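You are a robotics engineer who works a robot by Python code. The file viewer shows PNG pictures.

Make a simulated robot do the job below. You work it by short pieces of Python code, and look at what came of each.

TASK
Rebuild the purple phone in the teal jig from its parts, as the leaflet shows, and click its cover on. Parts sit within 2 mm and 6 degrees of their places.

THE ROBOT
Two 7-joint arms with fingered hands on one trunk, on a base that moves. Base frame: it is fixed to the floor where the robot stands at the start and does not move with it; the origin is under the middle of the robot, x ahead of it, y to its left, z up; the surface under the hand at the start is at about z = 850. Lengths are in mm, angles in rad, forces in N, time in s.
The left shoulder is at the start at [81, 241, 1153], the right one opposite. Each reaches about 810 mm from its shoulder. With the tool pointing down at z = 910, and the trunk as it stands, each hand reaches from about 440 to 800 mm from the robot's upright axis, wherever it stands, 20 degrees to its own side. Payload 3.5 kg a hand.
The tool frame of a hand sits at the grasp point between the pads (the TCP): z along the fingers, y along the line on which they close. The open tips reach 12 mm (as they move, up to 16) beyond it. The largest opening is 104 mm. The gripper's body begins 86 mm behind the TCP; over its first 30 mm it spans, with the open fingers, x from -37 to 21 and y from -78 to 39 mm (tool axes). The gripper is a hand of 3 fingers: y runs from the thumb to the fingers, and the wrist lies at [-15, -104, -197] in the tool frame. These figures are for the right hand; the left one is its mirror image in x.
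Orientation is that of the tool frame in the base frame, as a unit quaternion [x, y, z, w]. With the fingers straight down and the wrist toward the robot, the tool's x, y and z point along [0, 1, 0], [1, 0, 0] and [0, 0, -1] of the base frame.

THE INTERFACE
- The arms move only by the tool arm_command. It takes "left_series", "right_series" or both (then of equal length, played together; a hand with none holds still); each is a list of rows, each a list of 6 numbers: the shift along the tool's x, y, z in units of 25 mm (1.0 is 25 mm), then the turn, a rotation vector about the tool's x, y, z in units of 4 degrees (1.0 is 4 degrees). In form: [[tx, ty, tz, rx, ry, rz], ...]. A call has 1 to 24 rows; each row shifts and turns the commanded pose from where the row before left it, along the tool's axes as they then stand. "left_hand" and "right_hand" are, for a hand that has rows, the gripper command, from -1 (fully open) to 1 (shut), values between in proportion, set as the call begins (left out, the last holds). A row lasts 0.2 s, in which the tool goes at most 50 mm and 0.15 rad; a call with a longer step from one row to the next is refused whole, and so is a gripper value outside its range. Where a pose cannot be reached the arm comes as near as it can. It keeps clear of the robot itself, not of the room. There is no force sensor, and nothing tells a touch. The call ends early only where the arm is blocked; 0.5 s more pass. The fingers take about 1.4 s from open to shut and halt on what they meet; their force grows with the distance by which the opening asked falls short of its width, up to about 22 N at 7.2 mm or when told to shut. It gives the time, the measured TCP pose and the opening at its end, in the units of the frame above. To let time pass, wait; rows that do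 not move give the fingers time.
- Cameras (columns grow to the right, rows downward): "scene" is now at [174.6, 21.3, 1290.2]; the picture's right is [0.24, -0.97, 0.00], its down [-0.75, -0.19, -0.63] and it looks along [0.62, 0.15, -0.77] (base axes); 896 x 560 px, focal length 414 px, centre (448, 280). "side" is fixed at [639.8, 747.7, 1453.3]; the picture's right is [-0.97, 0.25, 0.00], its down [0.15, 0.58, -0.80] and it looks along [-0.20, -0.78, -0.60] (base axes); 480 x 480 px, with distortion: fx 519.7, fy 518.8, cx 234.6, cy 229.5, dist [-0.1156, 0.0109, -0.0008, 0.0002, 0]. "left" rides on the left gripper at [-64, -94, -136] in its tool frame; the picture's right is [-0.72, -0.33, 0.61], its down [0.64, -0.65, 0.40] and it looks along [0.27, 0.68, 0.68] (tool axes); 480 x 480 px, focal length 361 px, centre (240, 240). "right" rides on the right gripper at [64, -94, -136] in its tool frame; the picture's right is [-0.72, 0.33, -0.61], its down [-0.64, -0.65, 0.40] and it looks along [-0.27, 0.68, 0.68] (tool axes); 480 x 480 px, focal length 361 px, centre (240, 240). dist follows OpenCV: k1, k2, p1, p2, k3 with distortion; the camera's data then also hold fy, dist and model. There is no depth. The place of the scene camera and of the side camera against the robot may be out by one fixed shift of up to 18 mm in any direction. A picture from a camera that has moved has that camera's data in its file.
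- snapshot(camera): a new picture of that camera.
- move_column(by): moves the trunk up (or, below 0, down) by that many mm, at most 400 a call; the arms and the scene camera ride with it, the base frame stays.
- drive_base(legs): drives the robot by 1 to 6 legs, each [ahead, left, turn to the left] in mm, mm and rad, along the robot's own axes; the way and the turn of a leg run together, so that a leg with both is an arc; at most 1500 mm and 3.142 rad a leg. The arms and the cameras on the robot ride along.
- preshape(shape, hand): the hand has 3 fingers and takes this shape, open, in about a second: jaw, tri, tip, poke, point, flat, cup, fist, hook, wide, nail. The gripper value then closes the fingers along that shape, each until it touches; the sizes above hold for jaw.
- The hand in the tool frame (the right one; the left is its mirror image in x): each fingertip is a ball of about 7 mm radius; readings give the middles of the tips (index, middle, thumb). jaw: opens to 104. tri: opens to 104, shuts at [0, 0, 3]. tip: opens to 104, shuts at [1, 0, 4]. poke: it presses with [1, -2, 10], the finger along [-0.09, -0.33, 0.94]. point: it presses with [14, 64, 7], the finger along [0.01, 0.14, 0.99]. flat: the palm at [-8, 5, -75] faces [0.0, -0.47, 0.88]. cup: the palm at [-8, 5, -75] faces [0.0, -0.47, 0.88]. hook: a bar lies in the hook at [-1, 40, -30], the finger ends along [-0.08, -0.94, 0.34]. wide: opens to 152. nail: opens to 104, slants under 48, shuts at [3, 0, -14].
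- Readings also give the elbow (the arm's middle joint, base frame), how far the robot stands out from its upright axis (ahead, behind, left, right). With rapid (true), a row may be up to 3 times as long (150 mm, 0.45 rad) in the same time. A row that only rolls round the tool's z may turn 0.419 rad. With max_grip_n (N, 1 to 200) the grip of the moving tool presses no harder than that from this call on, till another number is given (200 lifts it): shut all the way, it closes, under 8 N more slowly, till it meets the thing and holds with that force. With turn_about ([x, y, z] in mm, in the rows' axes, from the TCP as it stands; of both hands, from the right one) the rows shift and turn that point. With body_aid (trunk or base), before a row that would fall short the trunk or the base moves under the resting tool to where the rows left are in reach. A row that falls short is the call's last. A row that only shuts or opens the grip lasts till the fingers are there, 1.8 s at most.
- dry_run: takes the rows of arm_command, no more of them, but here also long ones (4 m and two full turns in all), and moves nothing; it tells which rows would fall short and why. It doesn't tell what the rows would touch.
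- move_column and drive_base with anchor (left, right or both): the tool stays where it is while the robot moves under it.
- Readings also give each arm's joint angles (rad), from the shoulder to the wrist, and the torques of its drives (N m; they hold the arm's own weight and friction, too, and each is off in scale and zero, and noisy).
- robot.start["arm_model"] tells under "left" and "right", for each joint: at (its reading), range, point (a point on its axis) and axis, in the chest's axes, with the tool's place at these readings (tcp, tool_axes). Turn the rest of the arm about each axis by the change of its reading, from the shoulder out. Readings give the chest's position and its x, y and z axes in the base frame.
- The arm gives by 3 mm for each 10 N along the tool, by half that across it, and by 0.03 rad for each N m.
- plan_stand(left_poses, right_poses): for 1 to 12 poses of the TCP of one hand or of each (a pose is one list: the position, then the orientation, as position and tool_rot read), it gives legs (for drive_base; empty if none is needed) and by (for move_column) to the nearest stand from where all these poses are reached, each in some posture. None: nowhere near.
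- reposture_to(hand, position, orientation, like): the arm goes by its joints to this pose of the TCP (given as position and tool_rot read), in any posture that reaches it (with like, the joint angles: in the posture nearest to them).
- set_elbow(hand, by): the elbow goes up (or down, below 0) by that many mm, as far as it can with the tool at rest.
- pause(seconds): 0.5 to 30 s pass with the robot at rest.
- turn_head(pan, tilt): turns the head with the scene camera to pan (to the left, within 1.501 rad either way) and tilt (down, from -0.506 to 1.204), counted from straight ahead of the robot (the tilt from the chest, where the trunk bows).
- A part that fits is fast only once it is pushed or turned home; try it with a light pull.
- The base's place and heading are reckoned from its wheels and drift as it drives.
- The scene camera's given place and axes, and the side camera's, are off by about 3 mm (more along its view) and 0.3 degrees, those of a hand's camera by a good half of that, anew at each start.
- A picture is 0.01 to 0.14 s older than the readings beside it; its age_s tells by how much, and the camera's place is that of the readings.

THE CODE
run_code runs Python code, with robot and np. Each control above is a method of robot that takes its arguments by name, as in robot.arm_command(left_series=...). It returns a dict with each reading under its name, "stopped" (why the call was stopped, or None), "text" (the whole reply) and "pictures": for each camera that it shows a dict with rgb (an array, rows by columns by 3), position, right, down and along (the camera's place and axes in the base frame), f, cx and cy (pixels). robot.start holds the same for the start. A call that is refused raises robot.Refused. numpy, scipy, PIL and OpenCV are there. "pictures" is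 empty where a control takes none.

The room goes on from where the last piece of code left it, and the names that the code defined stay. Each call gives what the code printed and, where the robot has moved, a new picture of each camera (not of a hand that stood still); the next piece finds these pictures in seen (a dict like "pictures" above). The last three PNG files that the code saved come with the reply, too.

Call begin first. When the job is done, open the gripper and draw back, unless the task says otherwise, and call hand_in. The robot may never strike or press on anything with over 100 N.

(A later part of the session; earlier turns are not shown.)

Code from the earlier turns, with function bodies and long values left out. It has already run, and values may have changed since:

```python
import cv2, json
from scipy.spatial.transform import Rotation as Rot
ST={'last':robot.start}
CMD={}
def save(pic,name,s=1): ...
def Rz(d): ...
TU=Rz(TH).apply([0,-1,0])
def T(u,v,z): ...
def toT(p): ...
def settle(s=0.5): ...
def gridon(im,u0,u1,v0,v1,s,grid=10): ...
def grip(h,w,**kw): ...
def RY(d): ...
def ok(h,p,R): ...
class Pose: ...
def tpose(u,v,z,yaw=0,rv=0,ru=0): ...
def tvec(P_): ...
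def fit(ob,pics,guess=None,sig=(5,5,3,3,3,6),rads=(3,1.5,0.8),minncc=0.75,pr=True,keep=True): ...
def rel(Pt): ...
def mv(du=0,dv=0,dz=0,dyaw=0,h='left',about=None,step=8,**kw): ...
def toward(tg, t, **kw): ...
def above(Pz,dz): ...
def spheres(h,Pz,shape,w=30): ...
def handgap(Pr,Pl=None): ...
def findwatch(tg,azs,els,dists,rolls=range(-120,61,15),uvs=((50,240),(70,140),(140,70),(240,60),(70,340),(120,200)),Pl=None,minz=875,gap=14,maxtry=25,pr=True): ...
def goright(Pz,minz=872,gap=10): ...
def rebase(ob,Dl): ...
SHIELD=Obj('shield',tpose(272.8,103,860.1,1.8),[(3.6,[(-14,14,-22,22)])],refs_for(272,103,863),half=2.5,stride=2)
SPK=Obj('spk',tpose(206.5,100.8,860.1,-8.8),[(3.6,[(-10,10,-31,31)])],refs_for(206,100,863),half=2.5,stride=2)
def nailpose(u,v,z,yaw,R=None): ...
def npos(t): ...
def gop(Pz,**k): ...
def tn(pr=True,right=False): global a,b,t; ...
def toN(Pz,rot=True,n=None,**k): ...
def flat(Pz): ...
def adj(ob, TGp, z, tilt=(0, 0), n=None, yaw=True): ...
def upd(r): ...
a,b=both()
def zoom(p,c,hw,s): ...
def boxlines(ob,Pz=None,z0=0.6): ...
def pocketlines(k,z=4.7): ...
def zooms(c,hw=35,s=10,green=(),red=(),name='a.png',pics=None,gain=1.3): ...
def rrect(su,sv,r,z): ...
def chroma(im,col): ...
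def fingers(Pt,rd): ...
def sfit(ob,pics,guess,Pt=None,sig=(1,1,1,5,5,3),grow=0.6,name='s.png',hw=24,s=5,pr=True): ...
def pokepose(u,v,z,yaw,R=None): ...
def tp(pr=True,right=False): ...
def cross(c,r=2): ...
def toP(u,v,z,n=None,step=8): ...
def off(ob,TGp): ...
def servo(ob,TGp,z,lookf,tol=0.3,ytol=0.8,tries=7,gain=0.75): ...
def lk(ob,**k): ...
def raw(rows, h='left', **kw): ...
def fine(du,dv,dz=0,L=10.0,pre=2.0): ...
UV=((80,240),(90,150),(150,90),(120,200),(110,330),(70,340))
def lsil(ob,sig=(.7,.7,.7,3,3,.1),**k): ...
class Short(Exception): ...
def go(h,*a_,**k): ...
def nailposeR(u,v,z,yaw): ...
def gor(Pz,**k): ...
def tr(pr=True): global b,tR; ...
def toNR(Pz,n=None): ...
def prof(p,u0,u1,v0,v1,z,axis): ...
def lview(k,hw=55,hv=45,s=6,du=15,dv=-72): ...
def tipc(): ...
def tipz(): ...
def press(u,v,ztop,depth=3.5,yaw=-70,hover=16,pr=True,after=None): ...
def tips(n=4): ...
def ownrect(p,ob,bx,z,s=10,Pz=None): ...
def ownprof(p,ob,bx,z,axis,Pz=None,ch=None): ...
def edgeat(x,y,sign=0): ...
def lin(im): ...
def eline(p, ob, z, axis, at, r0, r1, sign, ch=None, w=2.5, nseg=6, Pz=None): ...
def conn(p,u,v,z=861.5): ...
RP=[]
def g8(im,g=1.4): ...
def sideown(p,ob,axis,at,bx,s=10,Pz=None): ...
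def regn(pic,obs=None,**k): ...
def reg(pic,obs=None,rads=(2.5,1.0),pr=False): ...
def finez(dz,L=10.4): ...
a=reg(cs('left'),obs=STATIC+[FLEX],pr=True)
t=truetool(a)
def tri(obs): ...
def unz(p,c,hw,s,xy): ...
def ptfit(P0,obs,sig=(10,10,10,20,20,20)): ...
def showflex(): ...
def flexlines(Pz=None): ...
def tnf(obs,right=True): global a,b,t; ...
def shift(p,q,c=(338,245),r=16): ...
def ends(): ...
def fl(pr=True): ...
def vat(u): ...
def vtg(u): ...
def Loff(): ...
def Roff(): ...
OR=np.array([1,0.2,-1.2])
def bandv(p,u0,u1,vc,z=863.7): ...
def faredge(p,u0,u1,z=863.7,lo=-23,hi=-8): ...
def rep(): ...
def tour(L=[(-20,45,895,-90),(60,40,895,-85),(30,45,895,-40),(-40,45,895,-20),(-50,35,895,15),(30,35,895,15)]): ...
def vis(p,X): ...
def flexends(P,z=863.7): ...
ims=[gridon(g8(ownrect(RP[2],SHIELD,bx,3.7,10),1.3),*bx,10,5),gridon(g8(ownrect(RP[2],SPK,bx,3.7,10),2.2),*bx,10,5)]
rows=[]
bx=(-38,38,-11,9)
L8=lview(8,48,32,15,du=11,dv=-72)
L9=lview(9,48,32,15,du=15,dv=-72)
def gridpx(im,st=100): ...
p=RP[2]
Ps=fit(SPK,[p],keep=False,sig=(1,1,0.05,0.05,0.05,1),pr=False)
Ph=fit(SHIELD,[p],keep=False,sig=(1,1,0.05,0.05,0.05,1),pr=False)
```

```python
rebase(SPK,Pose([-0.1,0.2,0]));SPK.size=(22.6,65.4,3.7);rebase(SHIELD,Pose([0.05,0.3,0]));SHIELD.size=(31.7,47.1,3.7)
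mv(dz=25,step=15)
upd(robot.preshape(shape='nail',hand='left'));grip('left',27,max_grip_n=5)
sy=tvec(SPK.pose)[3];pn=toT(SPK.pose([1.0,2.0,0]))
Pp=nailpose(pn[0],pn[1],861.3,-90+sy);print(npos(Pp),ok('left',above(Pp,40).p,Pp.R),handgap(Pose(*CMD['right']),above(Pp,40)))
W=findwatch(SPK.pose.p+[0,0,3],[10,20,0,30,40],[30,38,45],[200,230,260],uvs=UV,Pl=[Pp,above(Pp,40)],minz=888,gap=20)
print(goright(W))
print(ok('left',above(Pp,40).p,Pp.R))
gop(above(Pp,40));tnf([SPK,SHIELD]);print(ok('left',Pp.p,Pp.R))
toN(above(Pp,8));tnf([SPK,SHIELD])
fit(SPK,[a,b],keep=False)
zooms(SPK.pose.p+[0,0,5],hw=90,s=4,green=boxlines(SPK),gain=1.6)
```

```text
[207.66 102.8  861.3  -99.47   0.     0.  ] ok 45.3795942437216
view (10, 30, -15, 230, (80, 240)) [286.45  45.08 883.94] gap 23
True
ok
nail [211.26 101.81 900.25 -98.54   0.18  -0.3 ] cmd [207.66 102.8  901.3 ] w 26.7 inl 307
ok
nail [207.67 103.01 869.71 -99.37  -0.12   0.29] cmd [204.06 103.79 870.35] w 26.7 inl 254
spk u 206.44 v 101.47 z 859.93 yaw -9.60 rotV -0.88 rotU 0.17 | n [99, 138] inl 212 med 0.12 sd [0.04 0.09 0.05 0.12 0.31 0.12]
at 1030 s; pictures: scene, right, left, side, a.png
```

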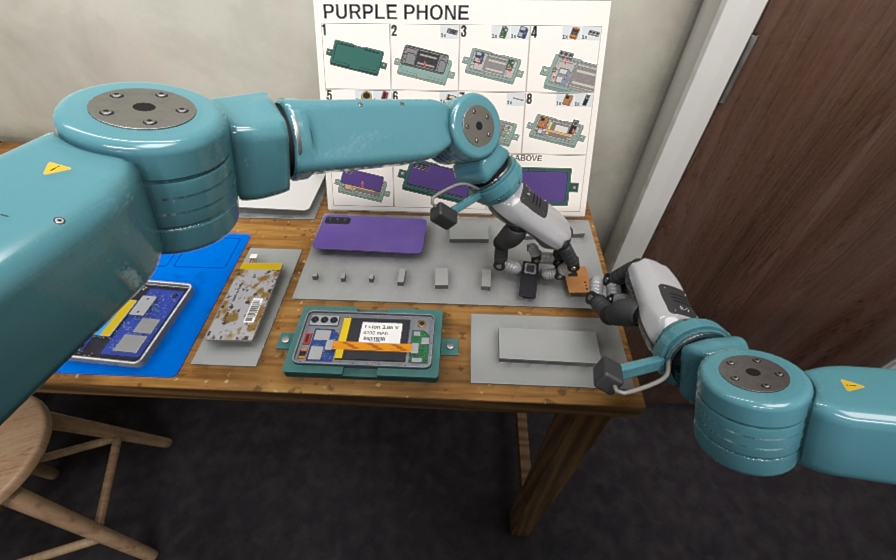

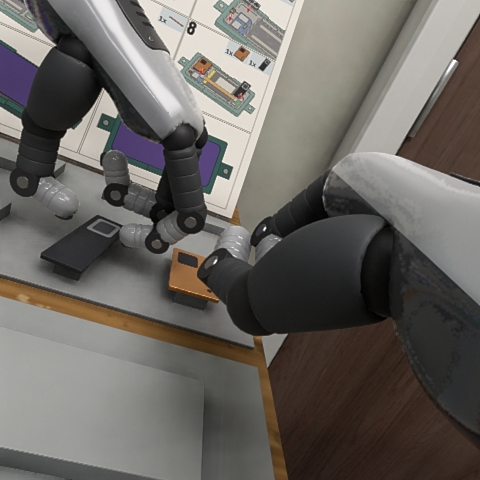

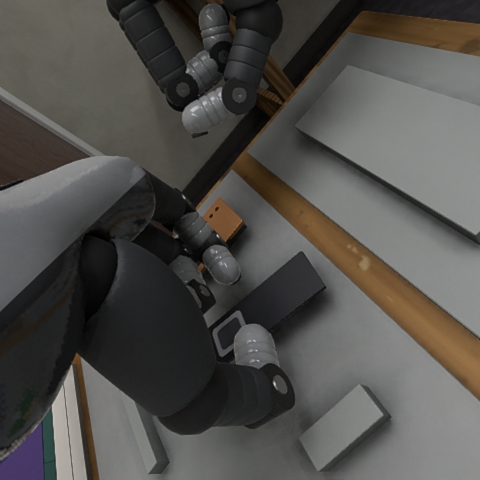

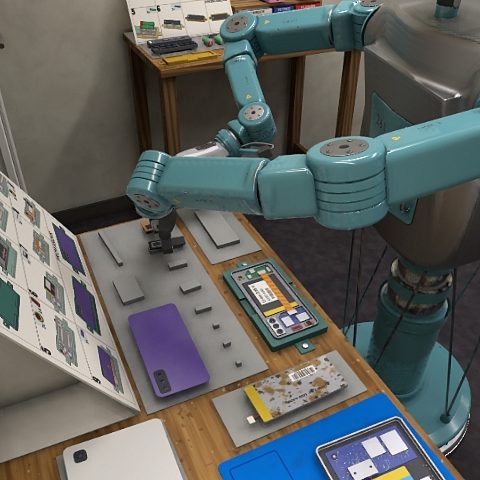

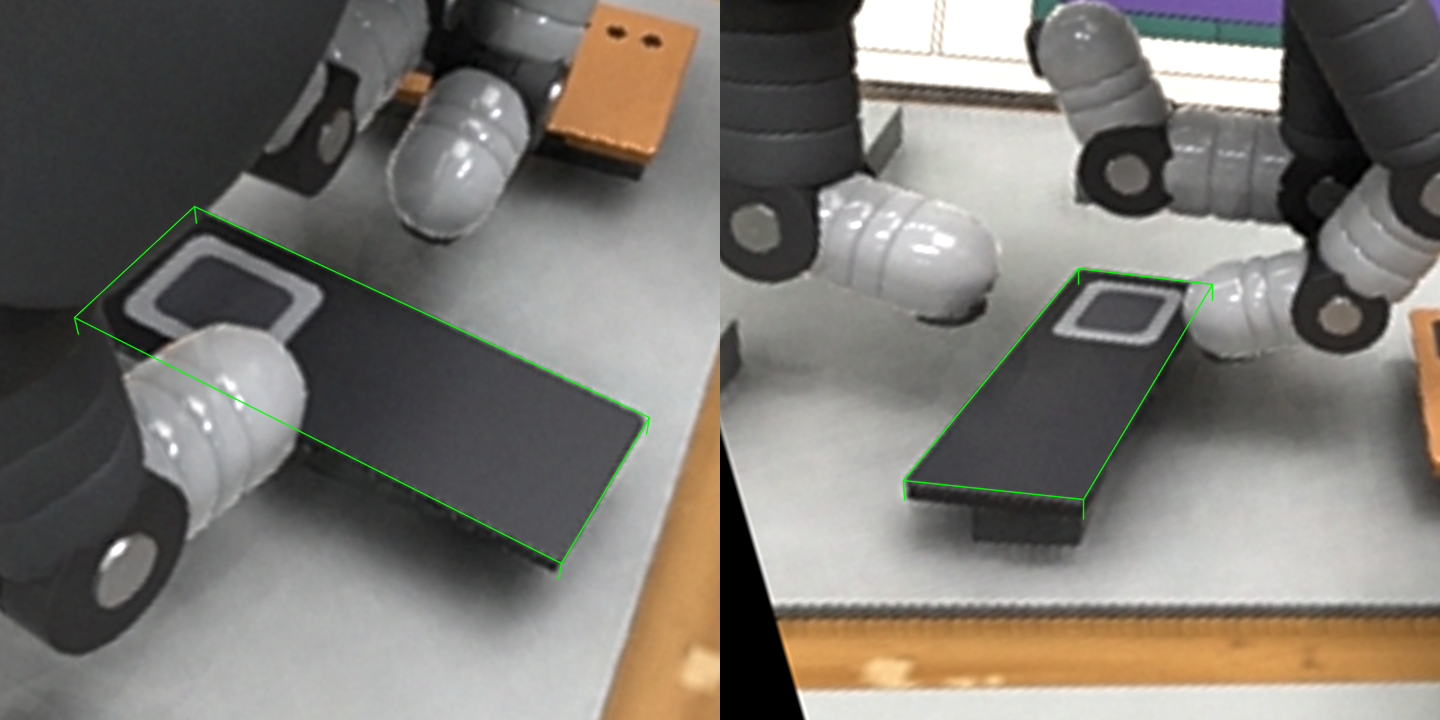

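```python
toN(above(Pp,0),n=3);tnf([SPK,SHIELD],False)
if npos(t)[2]>861.75: raw([[0,0,1.04,0,0,0]]);tnf([SPK,SHIELD],False)
grip('left',-5,max_grip_n=5);settle();print('w',ST['last']['left_grip_width'])
tnf([SHIELD]);fit(SPK,[a,b]);HOLD=t.inv()*SPK.pose;print('hold',HOLD.p)
raw([[0,0,-3.12,0,0,0],[0,0,-3.12,0,0,0]])
for i in range(3):
    settle(0.8);tnf([SHIELD]);fit(SPK,[a,b],guess=t*HOLD);HOLD=t.inv()*SPK.pose;print('hold',HOLD.p)
zooms(SPK.pose.p+[0,0,2],hw=90,s=4,green=boxlines(SPK),gain=1.6)
```

```text
nail [207.7  102.75 861.55 -99.39  -0.23  -0.21] cmd [204.05 103.58 861.94] w 26.7 inl 215
w 16.3
nail [207.49 102.8  862.23 -99.41  -0.2   -0.22] cmd [204.05 103.58 861.94] w 16.3 inl 181
spk u 206.32 v 101.72 z 859.98 yaw -9.65 rotV -0.81 rotU 0.19 | n [77, 124] inl 171 med 0.12 sd [0.05 0.09 0.06 0.13 0.37 0.14]
hold [-3.85 -0.17 -3.75]
nail [207.39 102.72 867.62 -99.39  -0.18  -0.17] cmd [204.05 103.59 868.18] w 16.2 inl 189
spk u 206.34 v 101.79 z 865.14 yaw -9.56 rotV -0.67 rotU 1.39 | n [77, 123] inl 172 med 0.11 sd [0.04 0.08 0.05 0.12 0.38 0.13]
hold [-3.68 -0.08 -3.52]
nail [207.42 102.73 867.61 -99.39  -0.18  -0.17] cmd [204.05 103.59 868.18] w 16.2 inl 186
spk u 206.35 v 101.80 z 865.16 yaw -9.54 rotV -0.63 rotU 1.38 | n [75, 122] inl 169 med 0.11 sd [0.04 0.08 0.06 0.12 0.38 0.13]
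hold [-3.69 -0.1  -3.54]
nail [207.4  102.74 867.63 -99.4   -0.18  -0.18] cmd [204.05 103.59 868.18] w 16.2 inl 187
spk u 206.36 v 101.81 z 865.14 yaw -9.53 rotV -0.63 rotU 1.40 | n [76, 123] inl 173 med 0.11 sd [0.04 0.08 0.06 0.12 0.39 0.14]
hold [-3.68 -0.07 -3.51]
at 1038 s; pictures: scene, left, side, a.png
```

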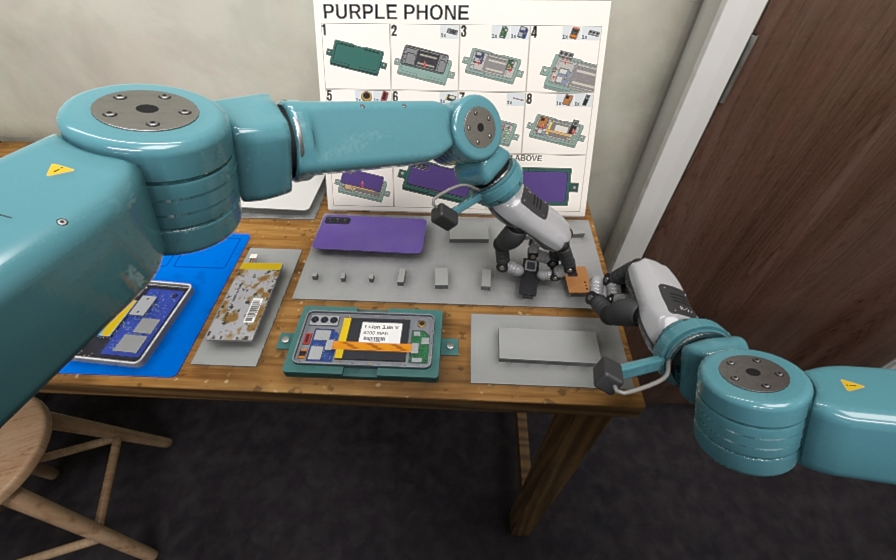

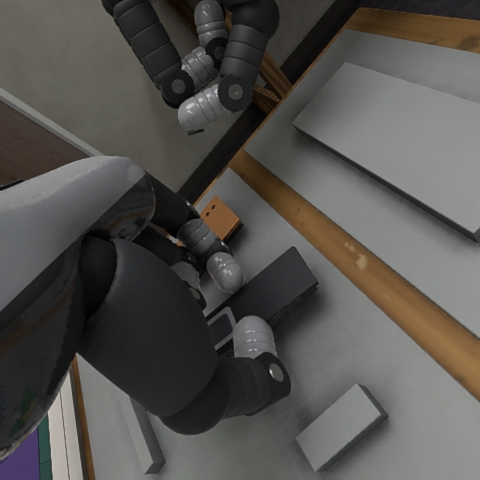

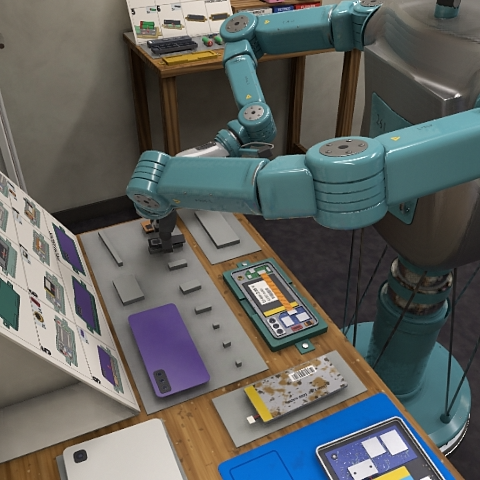

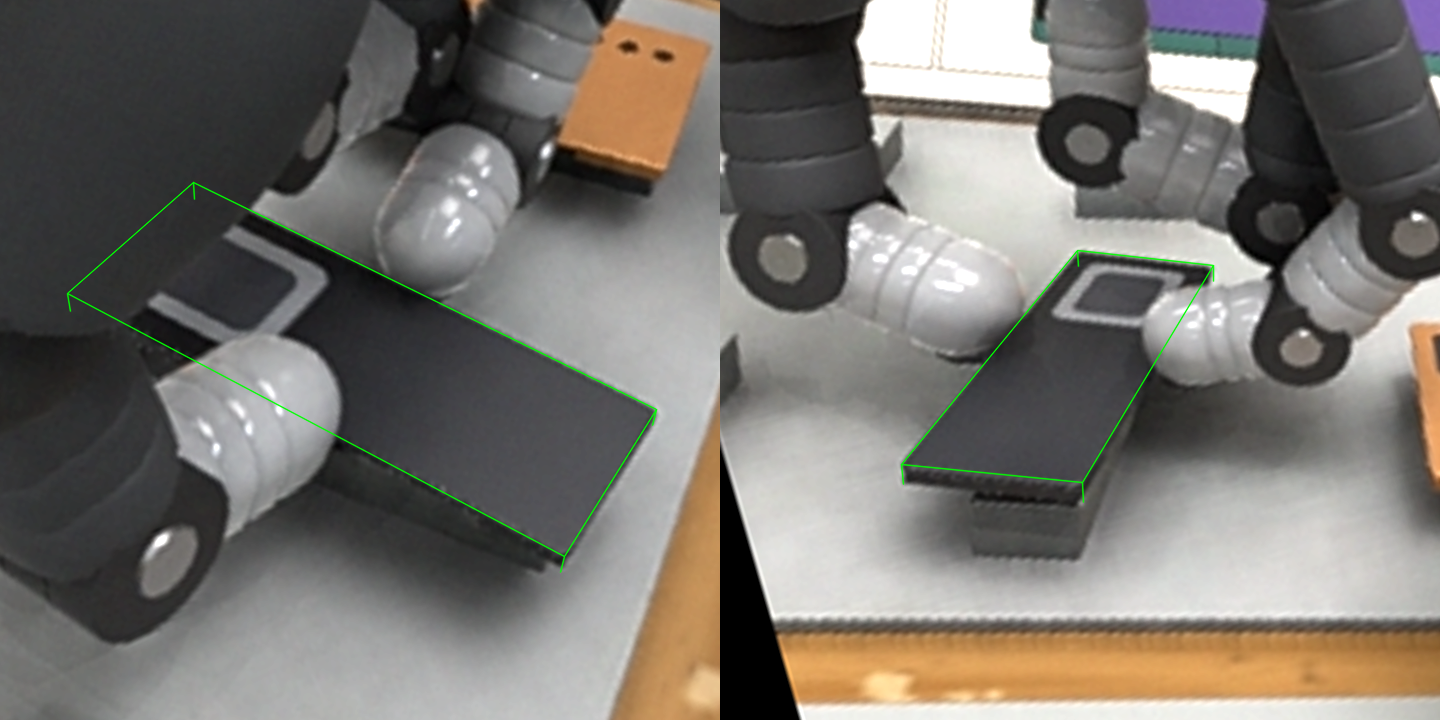

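```python
raw([[0,0,3.12,0,0,0],[0,0,2.08,0,0,0],[0,0,1.04,0,0,0]])
grip('left',25);settle()
tnf([SHIELD]);fit(SPK,[a,b],guess=flat(tpose(206.3,101.7,860.1,-9.6)))
raw([[0,0,1.04,0,0,0]]);tnf([SHIELD],False)
if npos(t)[2]>860.9: raw([[0,0,1.04,0,0,0]]);tnf([SHIELD],False)
grip('left',-5,max_grip_n=5);settle();print('w',ST['last']['left_grip_width'])
tnf([SHIELD]);fit(SPK,[a,b]);HOLD=t.inv()*SPK.pose;print('hold',HOLD.p)
raw([[0,0,-3.12,0,0,0],[0,0,-3.12,0,0,0]])
for i in range(2):
    settle(0.8);tnf([SHIELD]);fit(SPK,[a,b],guess=t*HOLD);HOLD=t.inv()*SPK.pose;print('hold',HOLD.p)
zooms(SPK.pose.p+[0,0,2],hw=90,s=4,green=boxlines(SPK),gain=1.6)
```

```text
nail [207.33 102.73 861.88 -99.41  -0.21  -0.23] cmd [204.05 103.58 861.94] w 24.4 inl 186
spk u 206.15 v 101.81 z 859.92 yaw -10.73 rotV -0.72 rotU 0.18 | n [78, 143] inl 200 med 0.11 sd [0.04 0.08 0.06 0.13 0.32 0.13]
nail [207.12 102.68 860.79 -99.39  -0.19  -0.15] cmd [204.05 103.58 860.9 ] w 24.4 inl 189
w 17.3
nail [207.14 102.78 861.27 -99.42  -0.21  -0.18] cmd [204.05 103.58 860.9 ] w 17.3 inl 183
spk u 206.51 v 101.44 z 859.91 yaw -10.73 rotV -0.88 rotU 0.28 | n [76, 123] inl 175 med 0.12 sd [0.05 0.08 0.06 0.13 0.37 0.13]
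hold [-4.02  0.4  -4.63]
nail [207.2  102.47 866.53 -99.4   -0.21  -0.21] cmd [204.05 103.59 867.14] w 15.4 inl 200
spk u 206.28 v 101.31 z 864.55 yaw -7.47 rotV 1.57 rotU -3.21 | n [77, 114] inl 172 med 0.12 sd [0.04 0.09 0.05 0.12 0.36 0.14]
hold [-3.9   0.1  -4.01]
nail [207.19 102.47 866.53 -99.4   -0.22  -0.2 ] cmd [204.05 103.59 867.14] w 15.4 inl 194
spk u 206.29 v 101.32 z 864.55 yaw -7.44 rotV 1.68 rotU -3.21 | n [76, 114] inl 171 med 0.11 sd [0.05 0.09 0.05 0.11 0.36 0.14]
hold [-3.87  0.11 -4.01]
at 1048 s; pictures: scene, side, a.png
```

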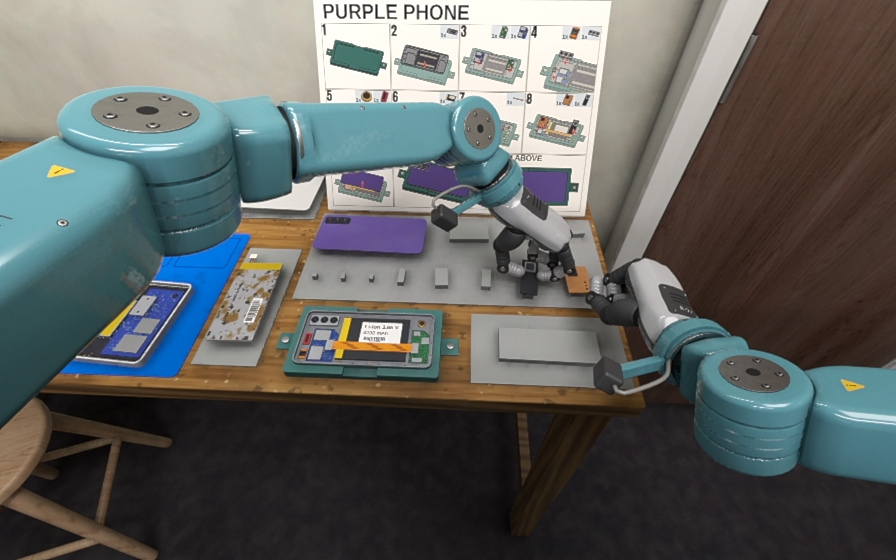

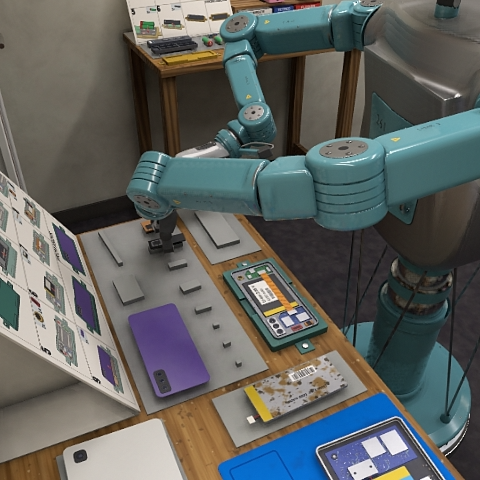

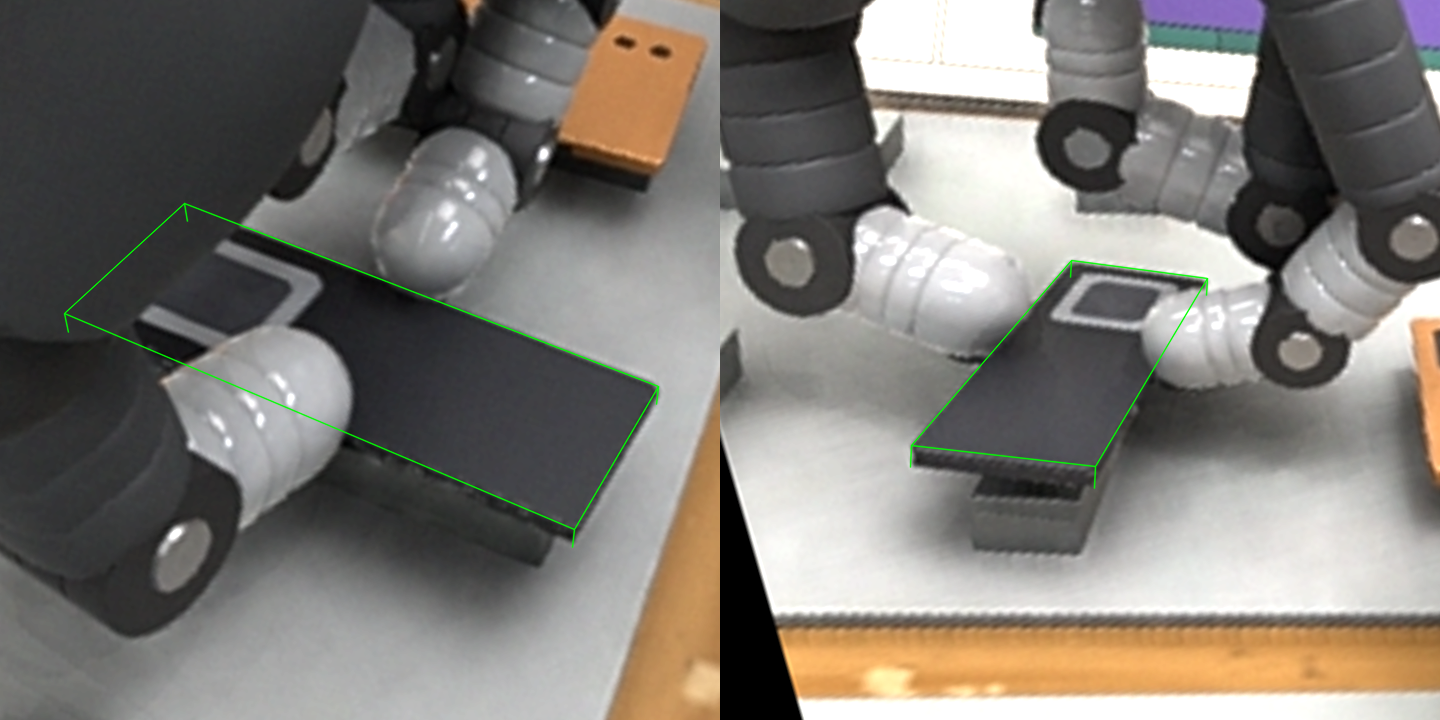

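```python
TG=tpose(64.72,-5.35,861.3,0)
def lk2(ob,obs=[]):
    global HOLD
    tnf(obs);f=fit(ob,[a,b],guess=t*HOLD)
    if f is not None: HOLD=t.inv()*ob.pose
    print('hold',HOLD.p)
def vertq(TGp):
    q=TGp*HOLD.inv();R=RY(rel(q)[3]);return Pose(TGp.p-R.apply(HOLD.p),R)
mv(dz=8,step=4)
mv(du=-65,dv=-30,step=6)
lk2(SPK,[SHIELD])
q=vertq(above(TG,12));print(rel(q),ok('left',q.p,q.R),handgap(Pose(*CMD['right']),q))
if ST['last']['left_grip_width']>12:
    toward(q,t,step=6);tn()
    qf=above(q,-9)
    W=findwatch(TG.p+[0,0,4],[10,20,0,30],[35,42,28],[190,220,250],uvs=UV,Pl=[qf,above(qf,40)],minz=888,gap=20)
    print(goright(W))
    lk2(SPK)
    zooms(SPK.pose.p,hw=100,s=3.6,green=boxlines(SPK),red=boxlines(SPK,TG),gain=1.5)
```

```text
nail [142.32  71.47 874.38 -99.37  -0.23  -0.12] cmd [139.05  73.59 875.14] w 15.4 inl 319
spk u 141.14 v 70.35 z 872.81 yaw -7.29 rotV 1.95 rotU -2.94 | n [68, 0] inl 66 med 0.05 sd [0.8  0.47 0.95 0.95 0.8  0.76]
hold [-3.9  -0.18 -4.42]
[ 65.04  -1.46 868.88 -92.09   0.     0.  ] ok 120.4906491545174
nail [ 66.85  -5.59 873.68 -92.56   0.16   0.22] cmd [ 62.47  -1.99 875.64] w 15.5
view (10, 42, -30, 220, (90, 150)) [160.54 -64.89 886.95] gap 27
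True
nail [ 67.04  -5.68 873.59 -92.57   0.15   0.19] cmd [ 62.47  -1.99 875.64] w 15.5 inl 215
spk u 65.77 v -6.85 z 872.03 yaw -1.31 rotV -1.54 rotU -2.46 | n [63, 110] inl 169 med 0.07 sd [0.08 0.1  0.1  0.17 0.43 0.21]
hold [-3.82 -0.43 -4.45]
at 1058 s; pictures: scene, right, left, side, a.png
```

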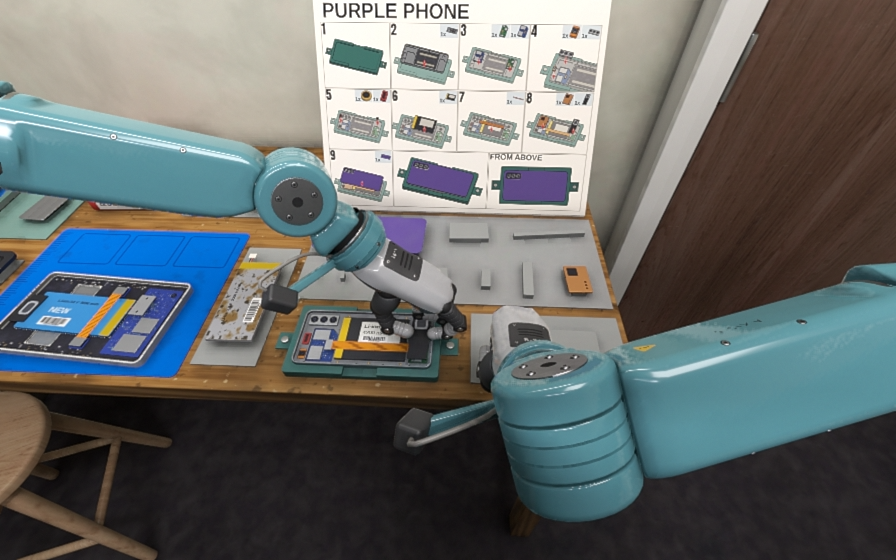

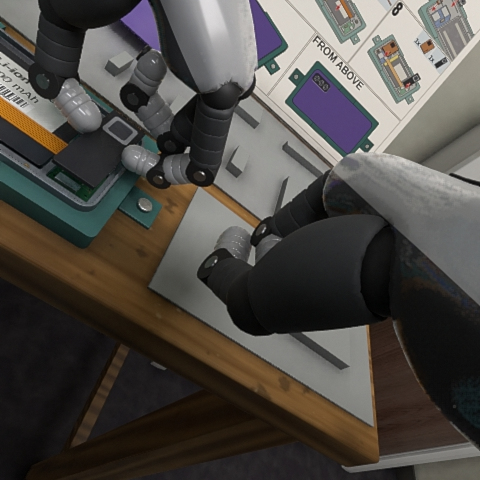

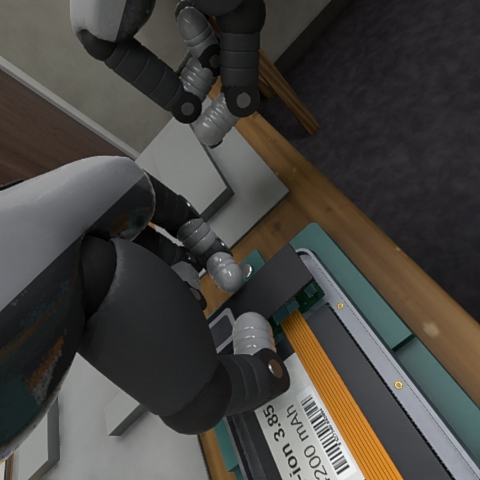

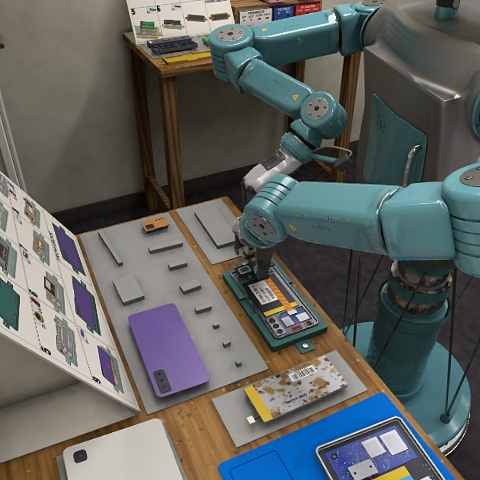

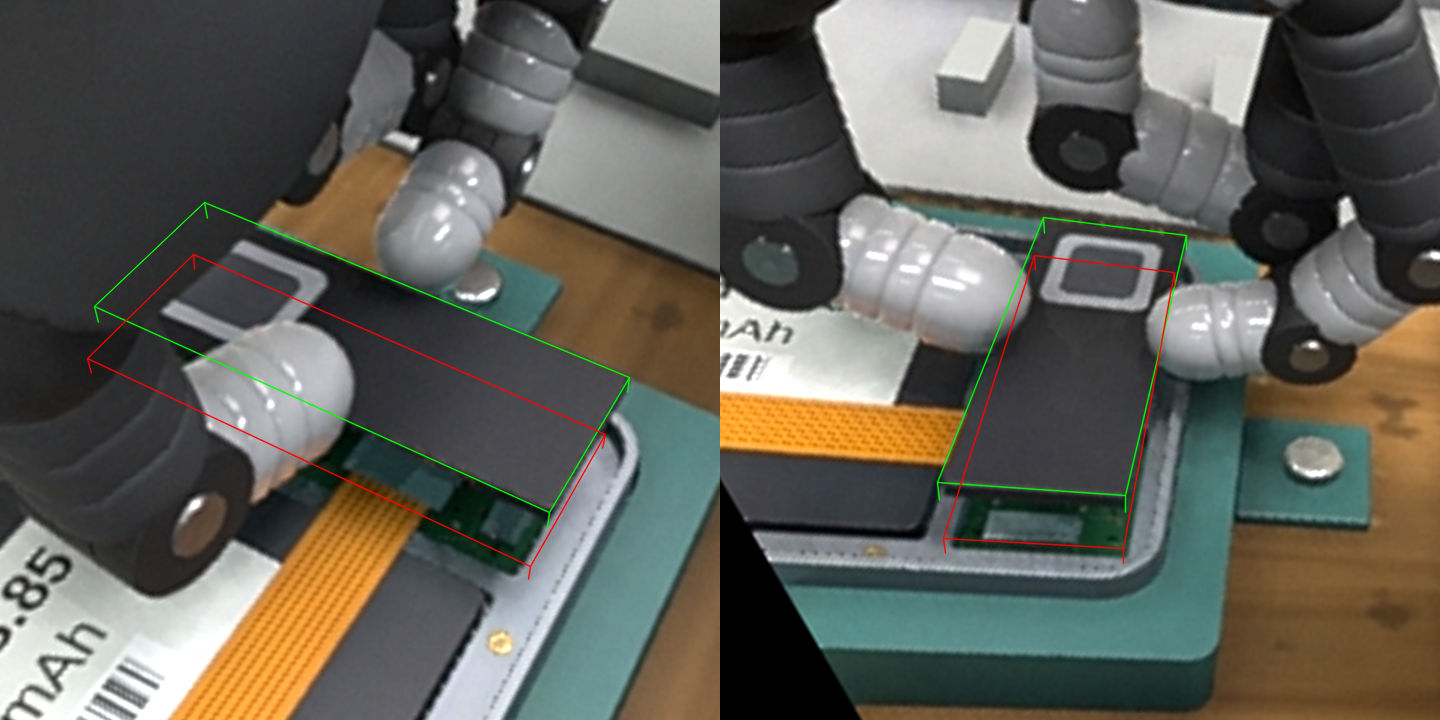

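```python
TGs=tpose(64.72,-5.35,861.3,0.8)
adj(SPK,TGs,866.5,tilt=(0,2.0),n=3);lk2(SPK)
adj(SPK,TGs,864.4,n=1);lk2(SPK);print(np.round(off(SPK,TGs),2))
```

```text
nail [ 65.66  -3.96 868.4  -90.25   1.81   0.03] cmd [ 61.39  -0.5  870.15] w 13.7 inl 227
spk u 64.38 v -4.96 z 866.01 yaw 0.27 rotV 1.81 rotU -0.46 | n [72, 122] inl 173 med 0.05 sd [0.08 0.11 0.11 0.18 0.38 0.2 ]
hold [-3.68 -0.48 -3.64]
nail [ 65.56  -4.11 866.92 -89.78   2.27  -0.02] cmd [ 61.72  -0.88 868.54] w 13.7 inl 222
spk u 64.62 v -5.05 z 864.28 yaw 1.25 rotV 1.31 rotU 0.05 | n [74, 127] inl 183 med 0.08 sd [0.06 0.09 0.09 0.16 0.45 0.15]
hold [-3.64 -0.13 -3.4 ]
[-0.1   0.3   0.45]
at 1061 s; pictures: scene, left, side
```

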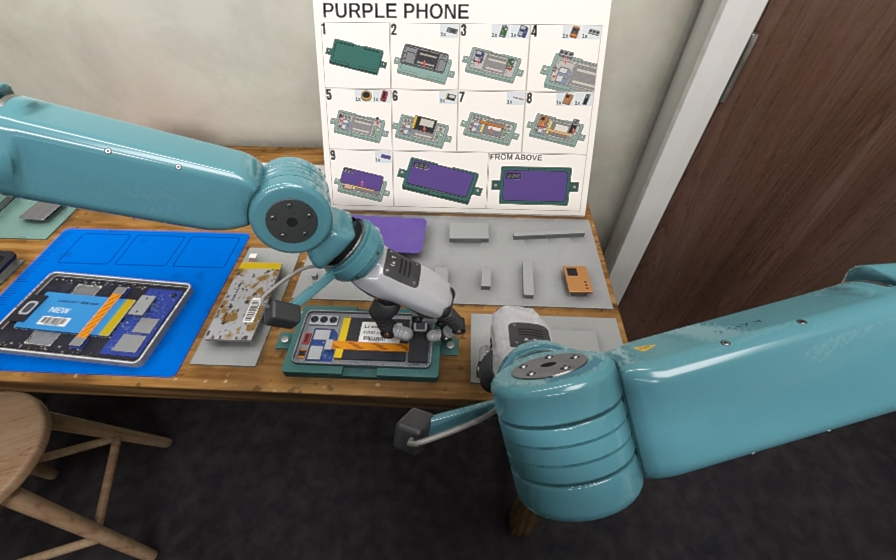

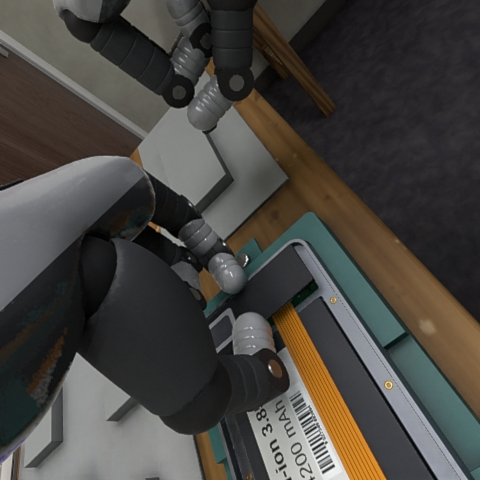

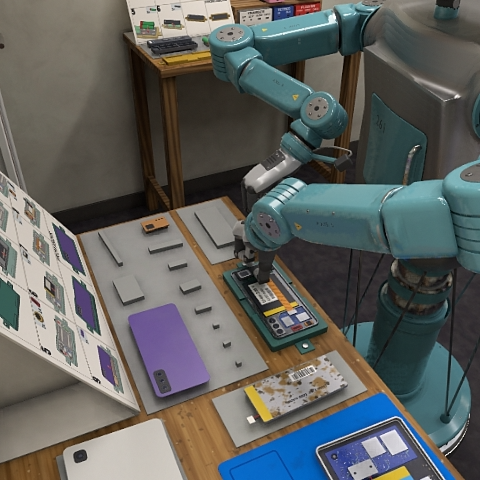

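```python
raw([[0,0,1.04,0,0,0]]);lk2(SPK)
grip('left',24);settle(0.5)
raw([[0,0,-4.16,0,0,0],[0,0,-12.48,0,0,0]])
tnf([]);fit(SPK,[a,b],guess=TG);print(np.round(off(SPK,TG),2))
zooms(SPK.pose.p,hw=100,s=3.6,green=boxlines(SPK),red=boxlines(SPK,TG),gain=1.5)
```

```text
nail [ 65.66  -4.12 866.71 -89.78   2.28   0.03] cmd [ 61.72  -0.84 867.5 ] w 13.8 inl 224
spk u 64.69 v -5.10 z 864.14 yaw 1.25 rotV 0.98 rotU 0.05 | n [72, 128] inl 180 med 0.09 sd [0.06 0.09 0.09 0.16 0.48 0.15]
hold [-3.68 -0.18 -3.48]
nail [ 65.67  -5.   882.46 -89.75   2.32   0.02] cmd [ 61.71  -1.47 884.13] w 24.0 inl 218
spk u 65.67 v -3.95 z 858.41 yaw -0.85 rotV -2.05 rotU -3.24 | n [15, 32] inl 35 med 0.17 sd [0.17 0.37 0.4  0.38 1.85 0.33]
[ 0.95  1.4  -0.85]
at 1065 s; pictures: scene, left, side, a.png
```

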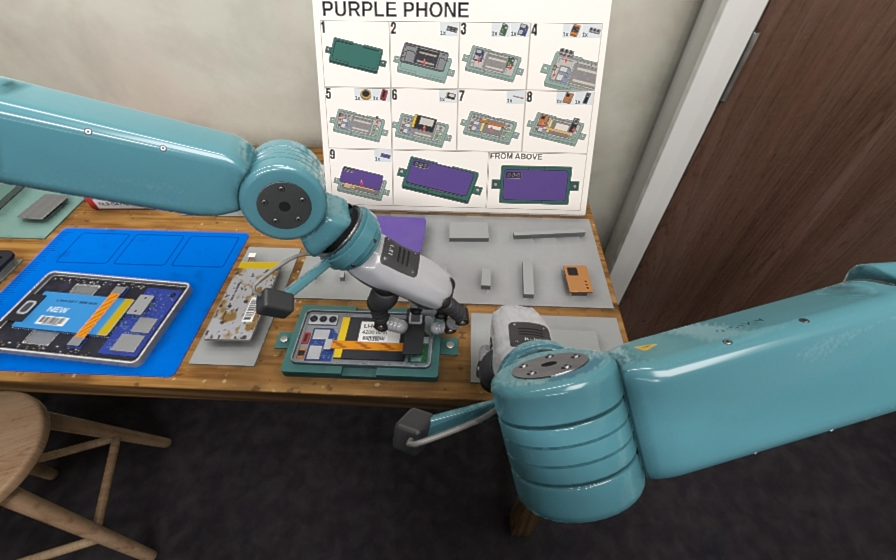

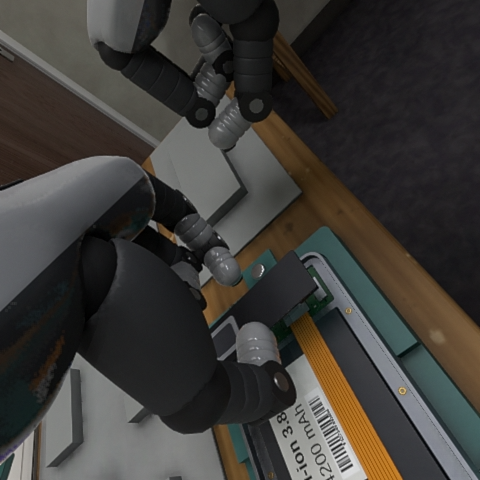

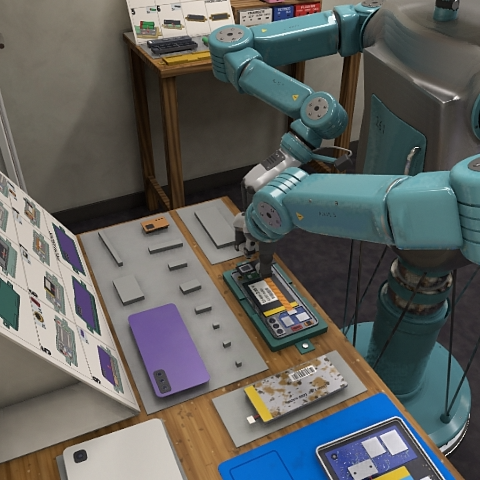

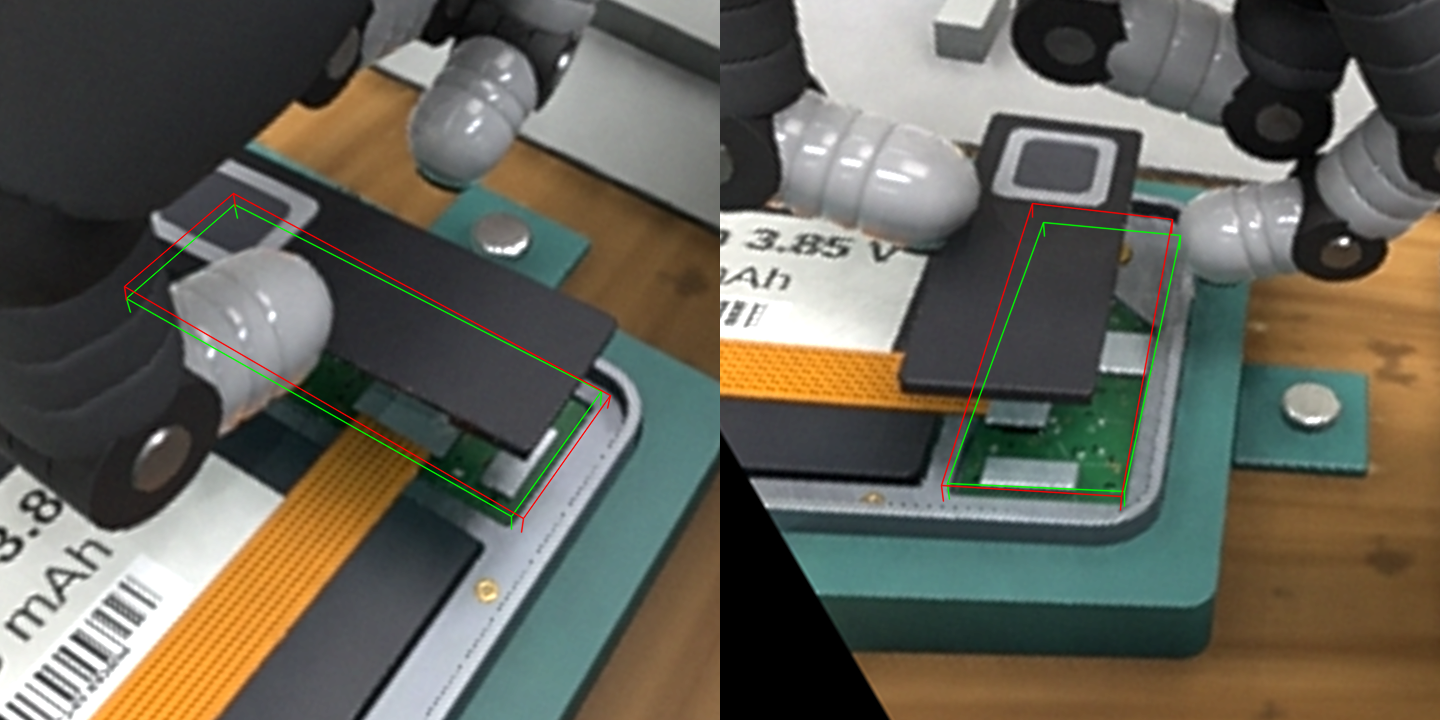

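```python
g=t*Pose(HOLD.p+[0,-5,0],HOLD.R)
fit(SPK,[a,b],guess=g);fit(SPK,[a,b],guess=SPK.pose);HOLD=t.inv()*SPK.pose;print(HOLD.p,ST['last']['left_fingertips'])
zooms(SPK.pose.p,hw=70,s=5,green=boxlines(SPK),gain=2.0)
zooms(SPK.pose([-11,2,2]),hw=25,s=14,gain=2.5,name='b.png')
```

```text
spk u 60.03 v -5.84 z 880.39 yaw 1.23 rotV 0.03 rotU -1.71 | n [71, 145] inl 191 med 0.08 sd [0.07 0.1  0.09 0.19 0.4  0.18]
spk u 60.02 v -5.84 z 880.41 yaw 1.21 rotV 0.03 rotU -1.79 | n [71, 144] inl 189 med 0.08 sd [0.07 0.1  0.09 0.19 0.4  0.18]
[-3.5  -4.85 -3.99] [[-1.6, 20.2, -11.9], [8.1, -3.0, -57.6], [-2.2, -20.9, -14.9]]
at 1065 s; pictures: a.png, b.png
```

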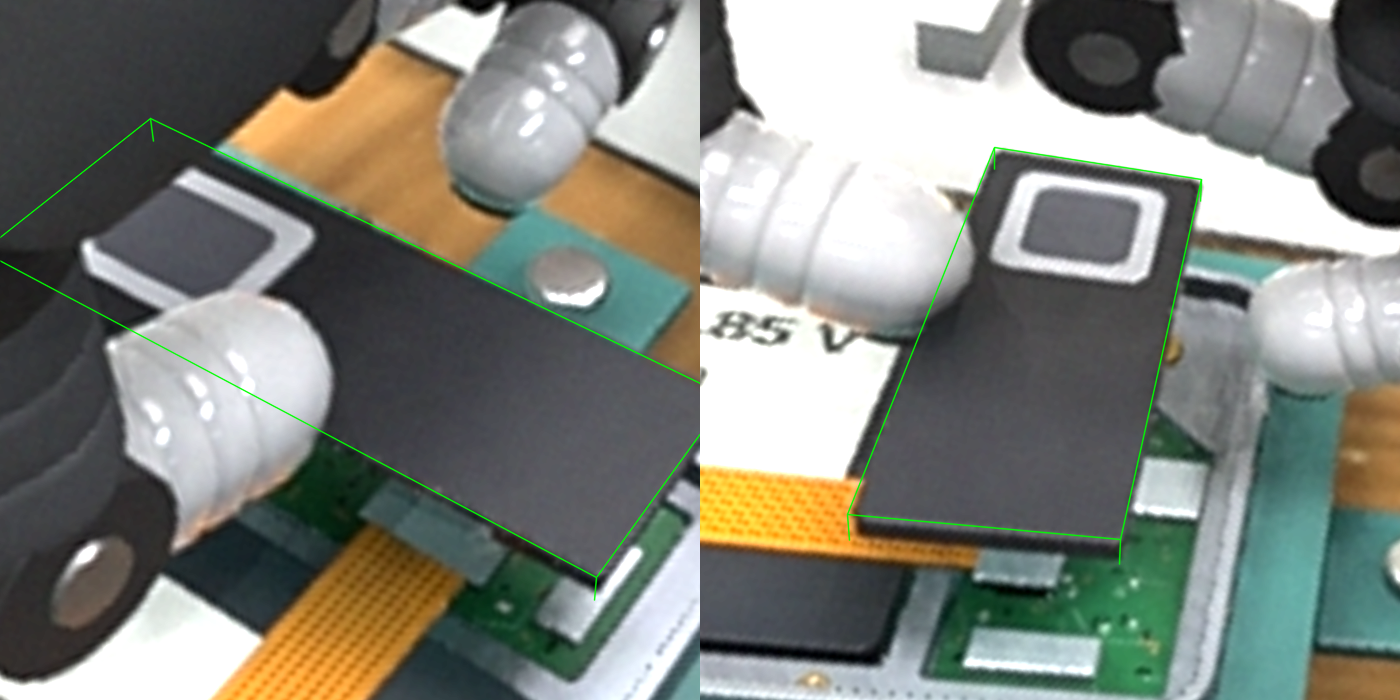

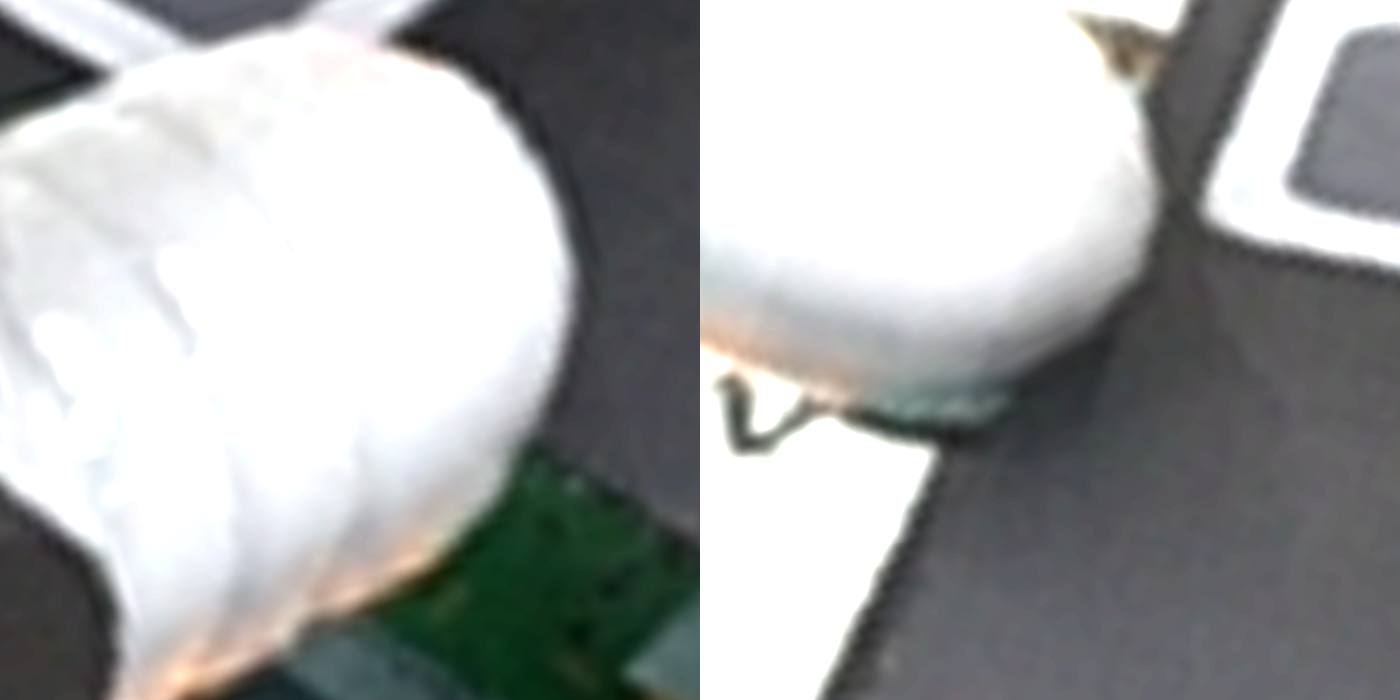

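```python
Hs=Pose(HOLD.p+[0,-3.5,0],HOLD.R);QL=vertq(TG);QL=Pose(TG.p-QL.R.apply(Hs.p),QL.R)
TC=np.array([2,0.3,3.5])
A_,ra_=spheres('left',QL,'nail',31);A2,_=spheres('left',Pose(QL.p-12*TU,QL.R),'nail',31)
res=[]
for v_ in(-12,-15,-18,-21):
  for yaw in range(-45,91,15):
    for az in range(-30,61,15):
      for tilt in(20,30,40,50):
        ax=Rz(az).apply(TU);R=Rot.from_rotvec(np.radians(tilt)*ax)*RY(yaw)
        Pz=Pose(T(66,-5.35+v_,872)-R.apply(TC),R)
        B_,rb_=spheres('right',Pz,'poke')
        g=min((np.linalg.norm(X[:,None]-B_[None],axis=2)-ra_[:,None]-rb_[None]).min() for X in(A_,A2))
        z=(B_[:,2]-rb_);z=np.delete(z,6).min()
        if z>870: res.append((round(g,1),v_,yaw,az,tilt,round(z),Pz))
res.sort(key=lambda x:-x[0])
for v_ in(-12,-15,-18,-21):
    k=0
    for r_ in res:
        if r_[1]==v_:
            print(r_[:6],ok('right',above(r_[6],30).p,r_[6].R)[:60]);k+=1
            if k==3:break
```

```text
(np.float64(0.6), -12, 90, -15, 50, 872) ok
(np.float64(-2.9), -12, -45, 30, 50, 876) row 5: the arm would meet the robot's body; short by 7.0 mm 
(np.float64(-2.9), -12, 75, -30, 50, 872) ok
(np.float64(2.7), -15, 90, -15, 50, 872) ok
(np.float64(-0.5), -15, -45, 30, 50, 876) row 5: the arm would meet the robot's body; short by 18.0 mm
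(np.float64(-1.1), -15, 75, -30, 50, 872) ok
(np.float64(4.8), -18, 90, -15, 50, 872) ok
(np.float64(1.9), -18, -45, 30, 50, 876) row 4: the arm would meet the robot's body; short by 7.0 mm 
(np.float64(0.8), -18, 75, -30, 50, 872) ok
(np.float64(7.0), -21, 90, -15, 50, 872) ok
(np.float64(3.7), -21, -45, 30, 50, 876) row 4: the arm would meet the robot's body; short by 11.0 mm
(np.float64(2.7), -21, 75, -30, 50, 872) ok
at 1065 s; pictures: scene, side
```

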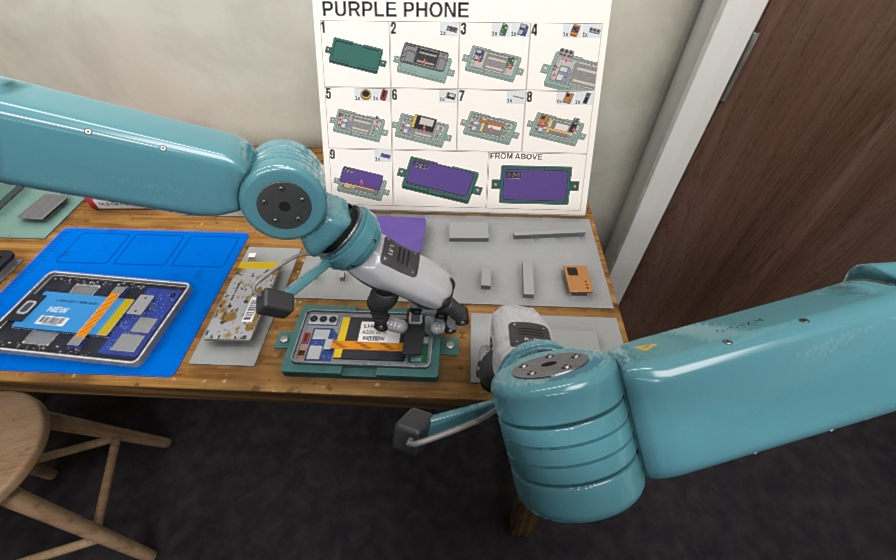

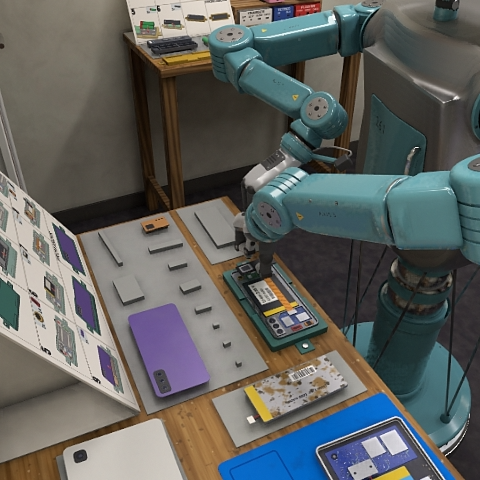

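```python
adj(SPK,TG,869,tilt=(0,1.5),n=4);lk2(SPK)
adj(SPK,TG,864,n=2);lk2(SPK);print(np.round(off(SPK,TG),2))
zooms(SPK.pose.p,hw=100,s=3.6,green=boxlines(SPK),red=boxlines(SPK,TG),gain=1.5)
```

```text
nail [ 71.08  -4.45 870.9  -90.84   3.75  -0.07] cmd [ 66.42  -1.15 872.74] w 24.7 inl 212
spk u 64.81 v -5.20 z 868.76 yaw 0.39 rotV -0.03 rotU -0.25 | n [75, 137] inl 200 med 0.06 sd [0.08 0.1  0.1  0.19 0.4  0.2 ]
hold [-3.58 -5.46 -3.92]
nail [ 70.94  -4.44 866.28 -91.34   3.89  -0.1 ] cmd [ 66.34  -1.34 867.98] w 24.3 inl 210
spk u 65.68 v -4.45 z 863.99 yaw -0.42 rotV 0.21 rotU 0.23 | n [80, 143] inl 203 med 0.05 sd [0.05 0.09 0.08 0.17 0.44 0.12]
hold [-2.89 -4.45 -3.71]
[ 0.96  0.9  -0.42]
at 1068 s; pictures: scene, left, side, a.png
```

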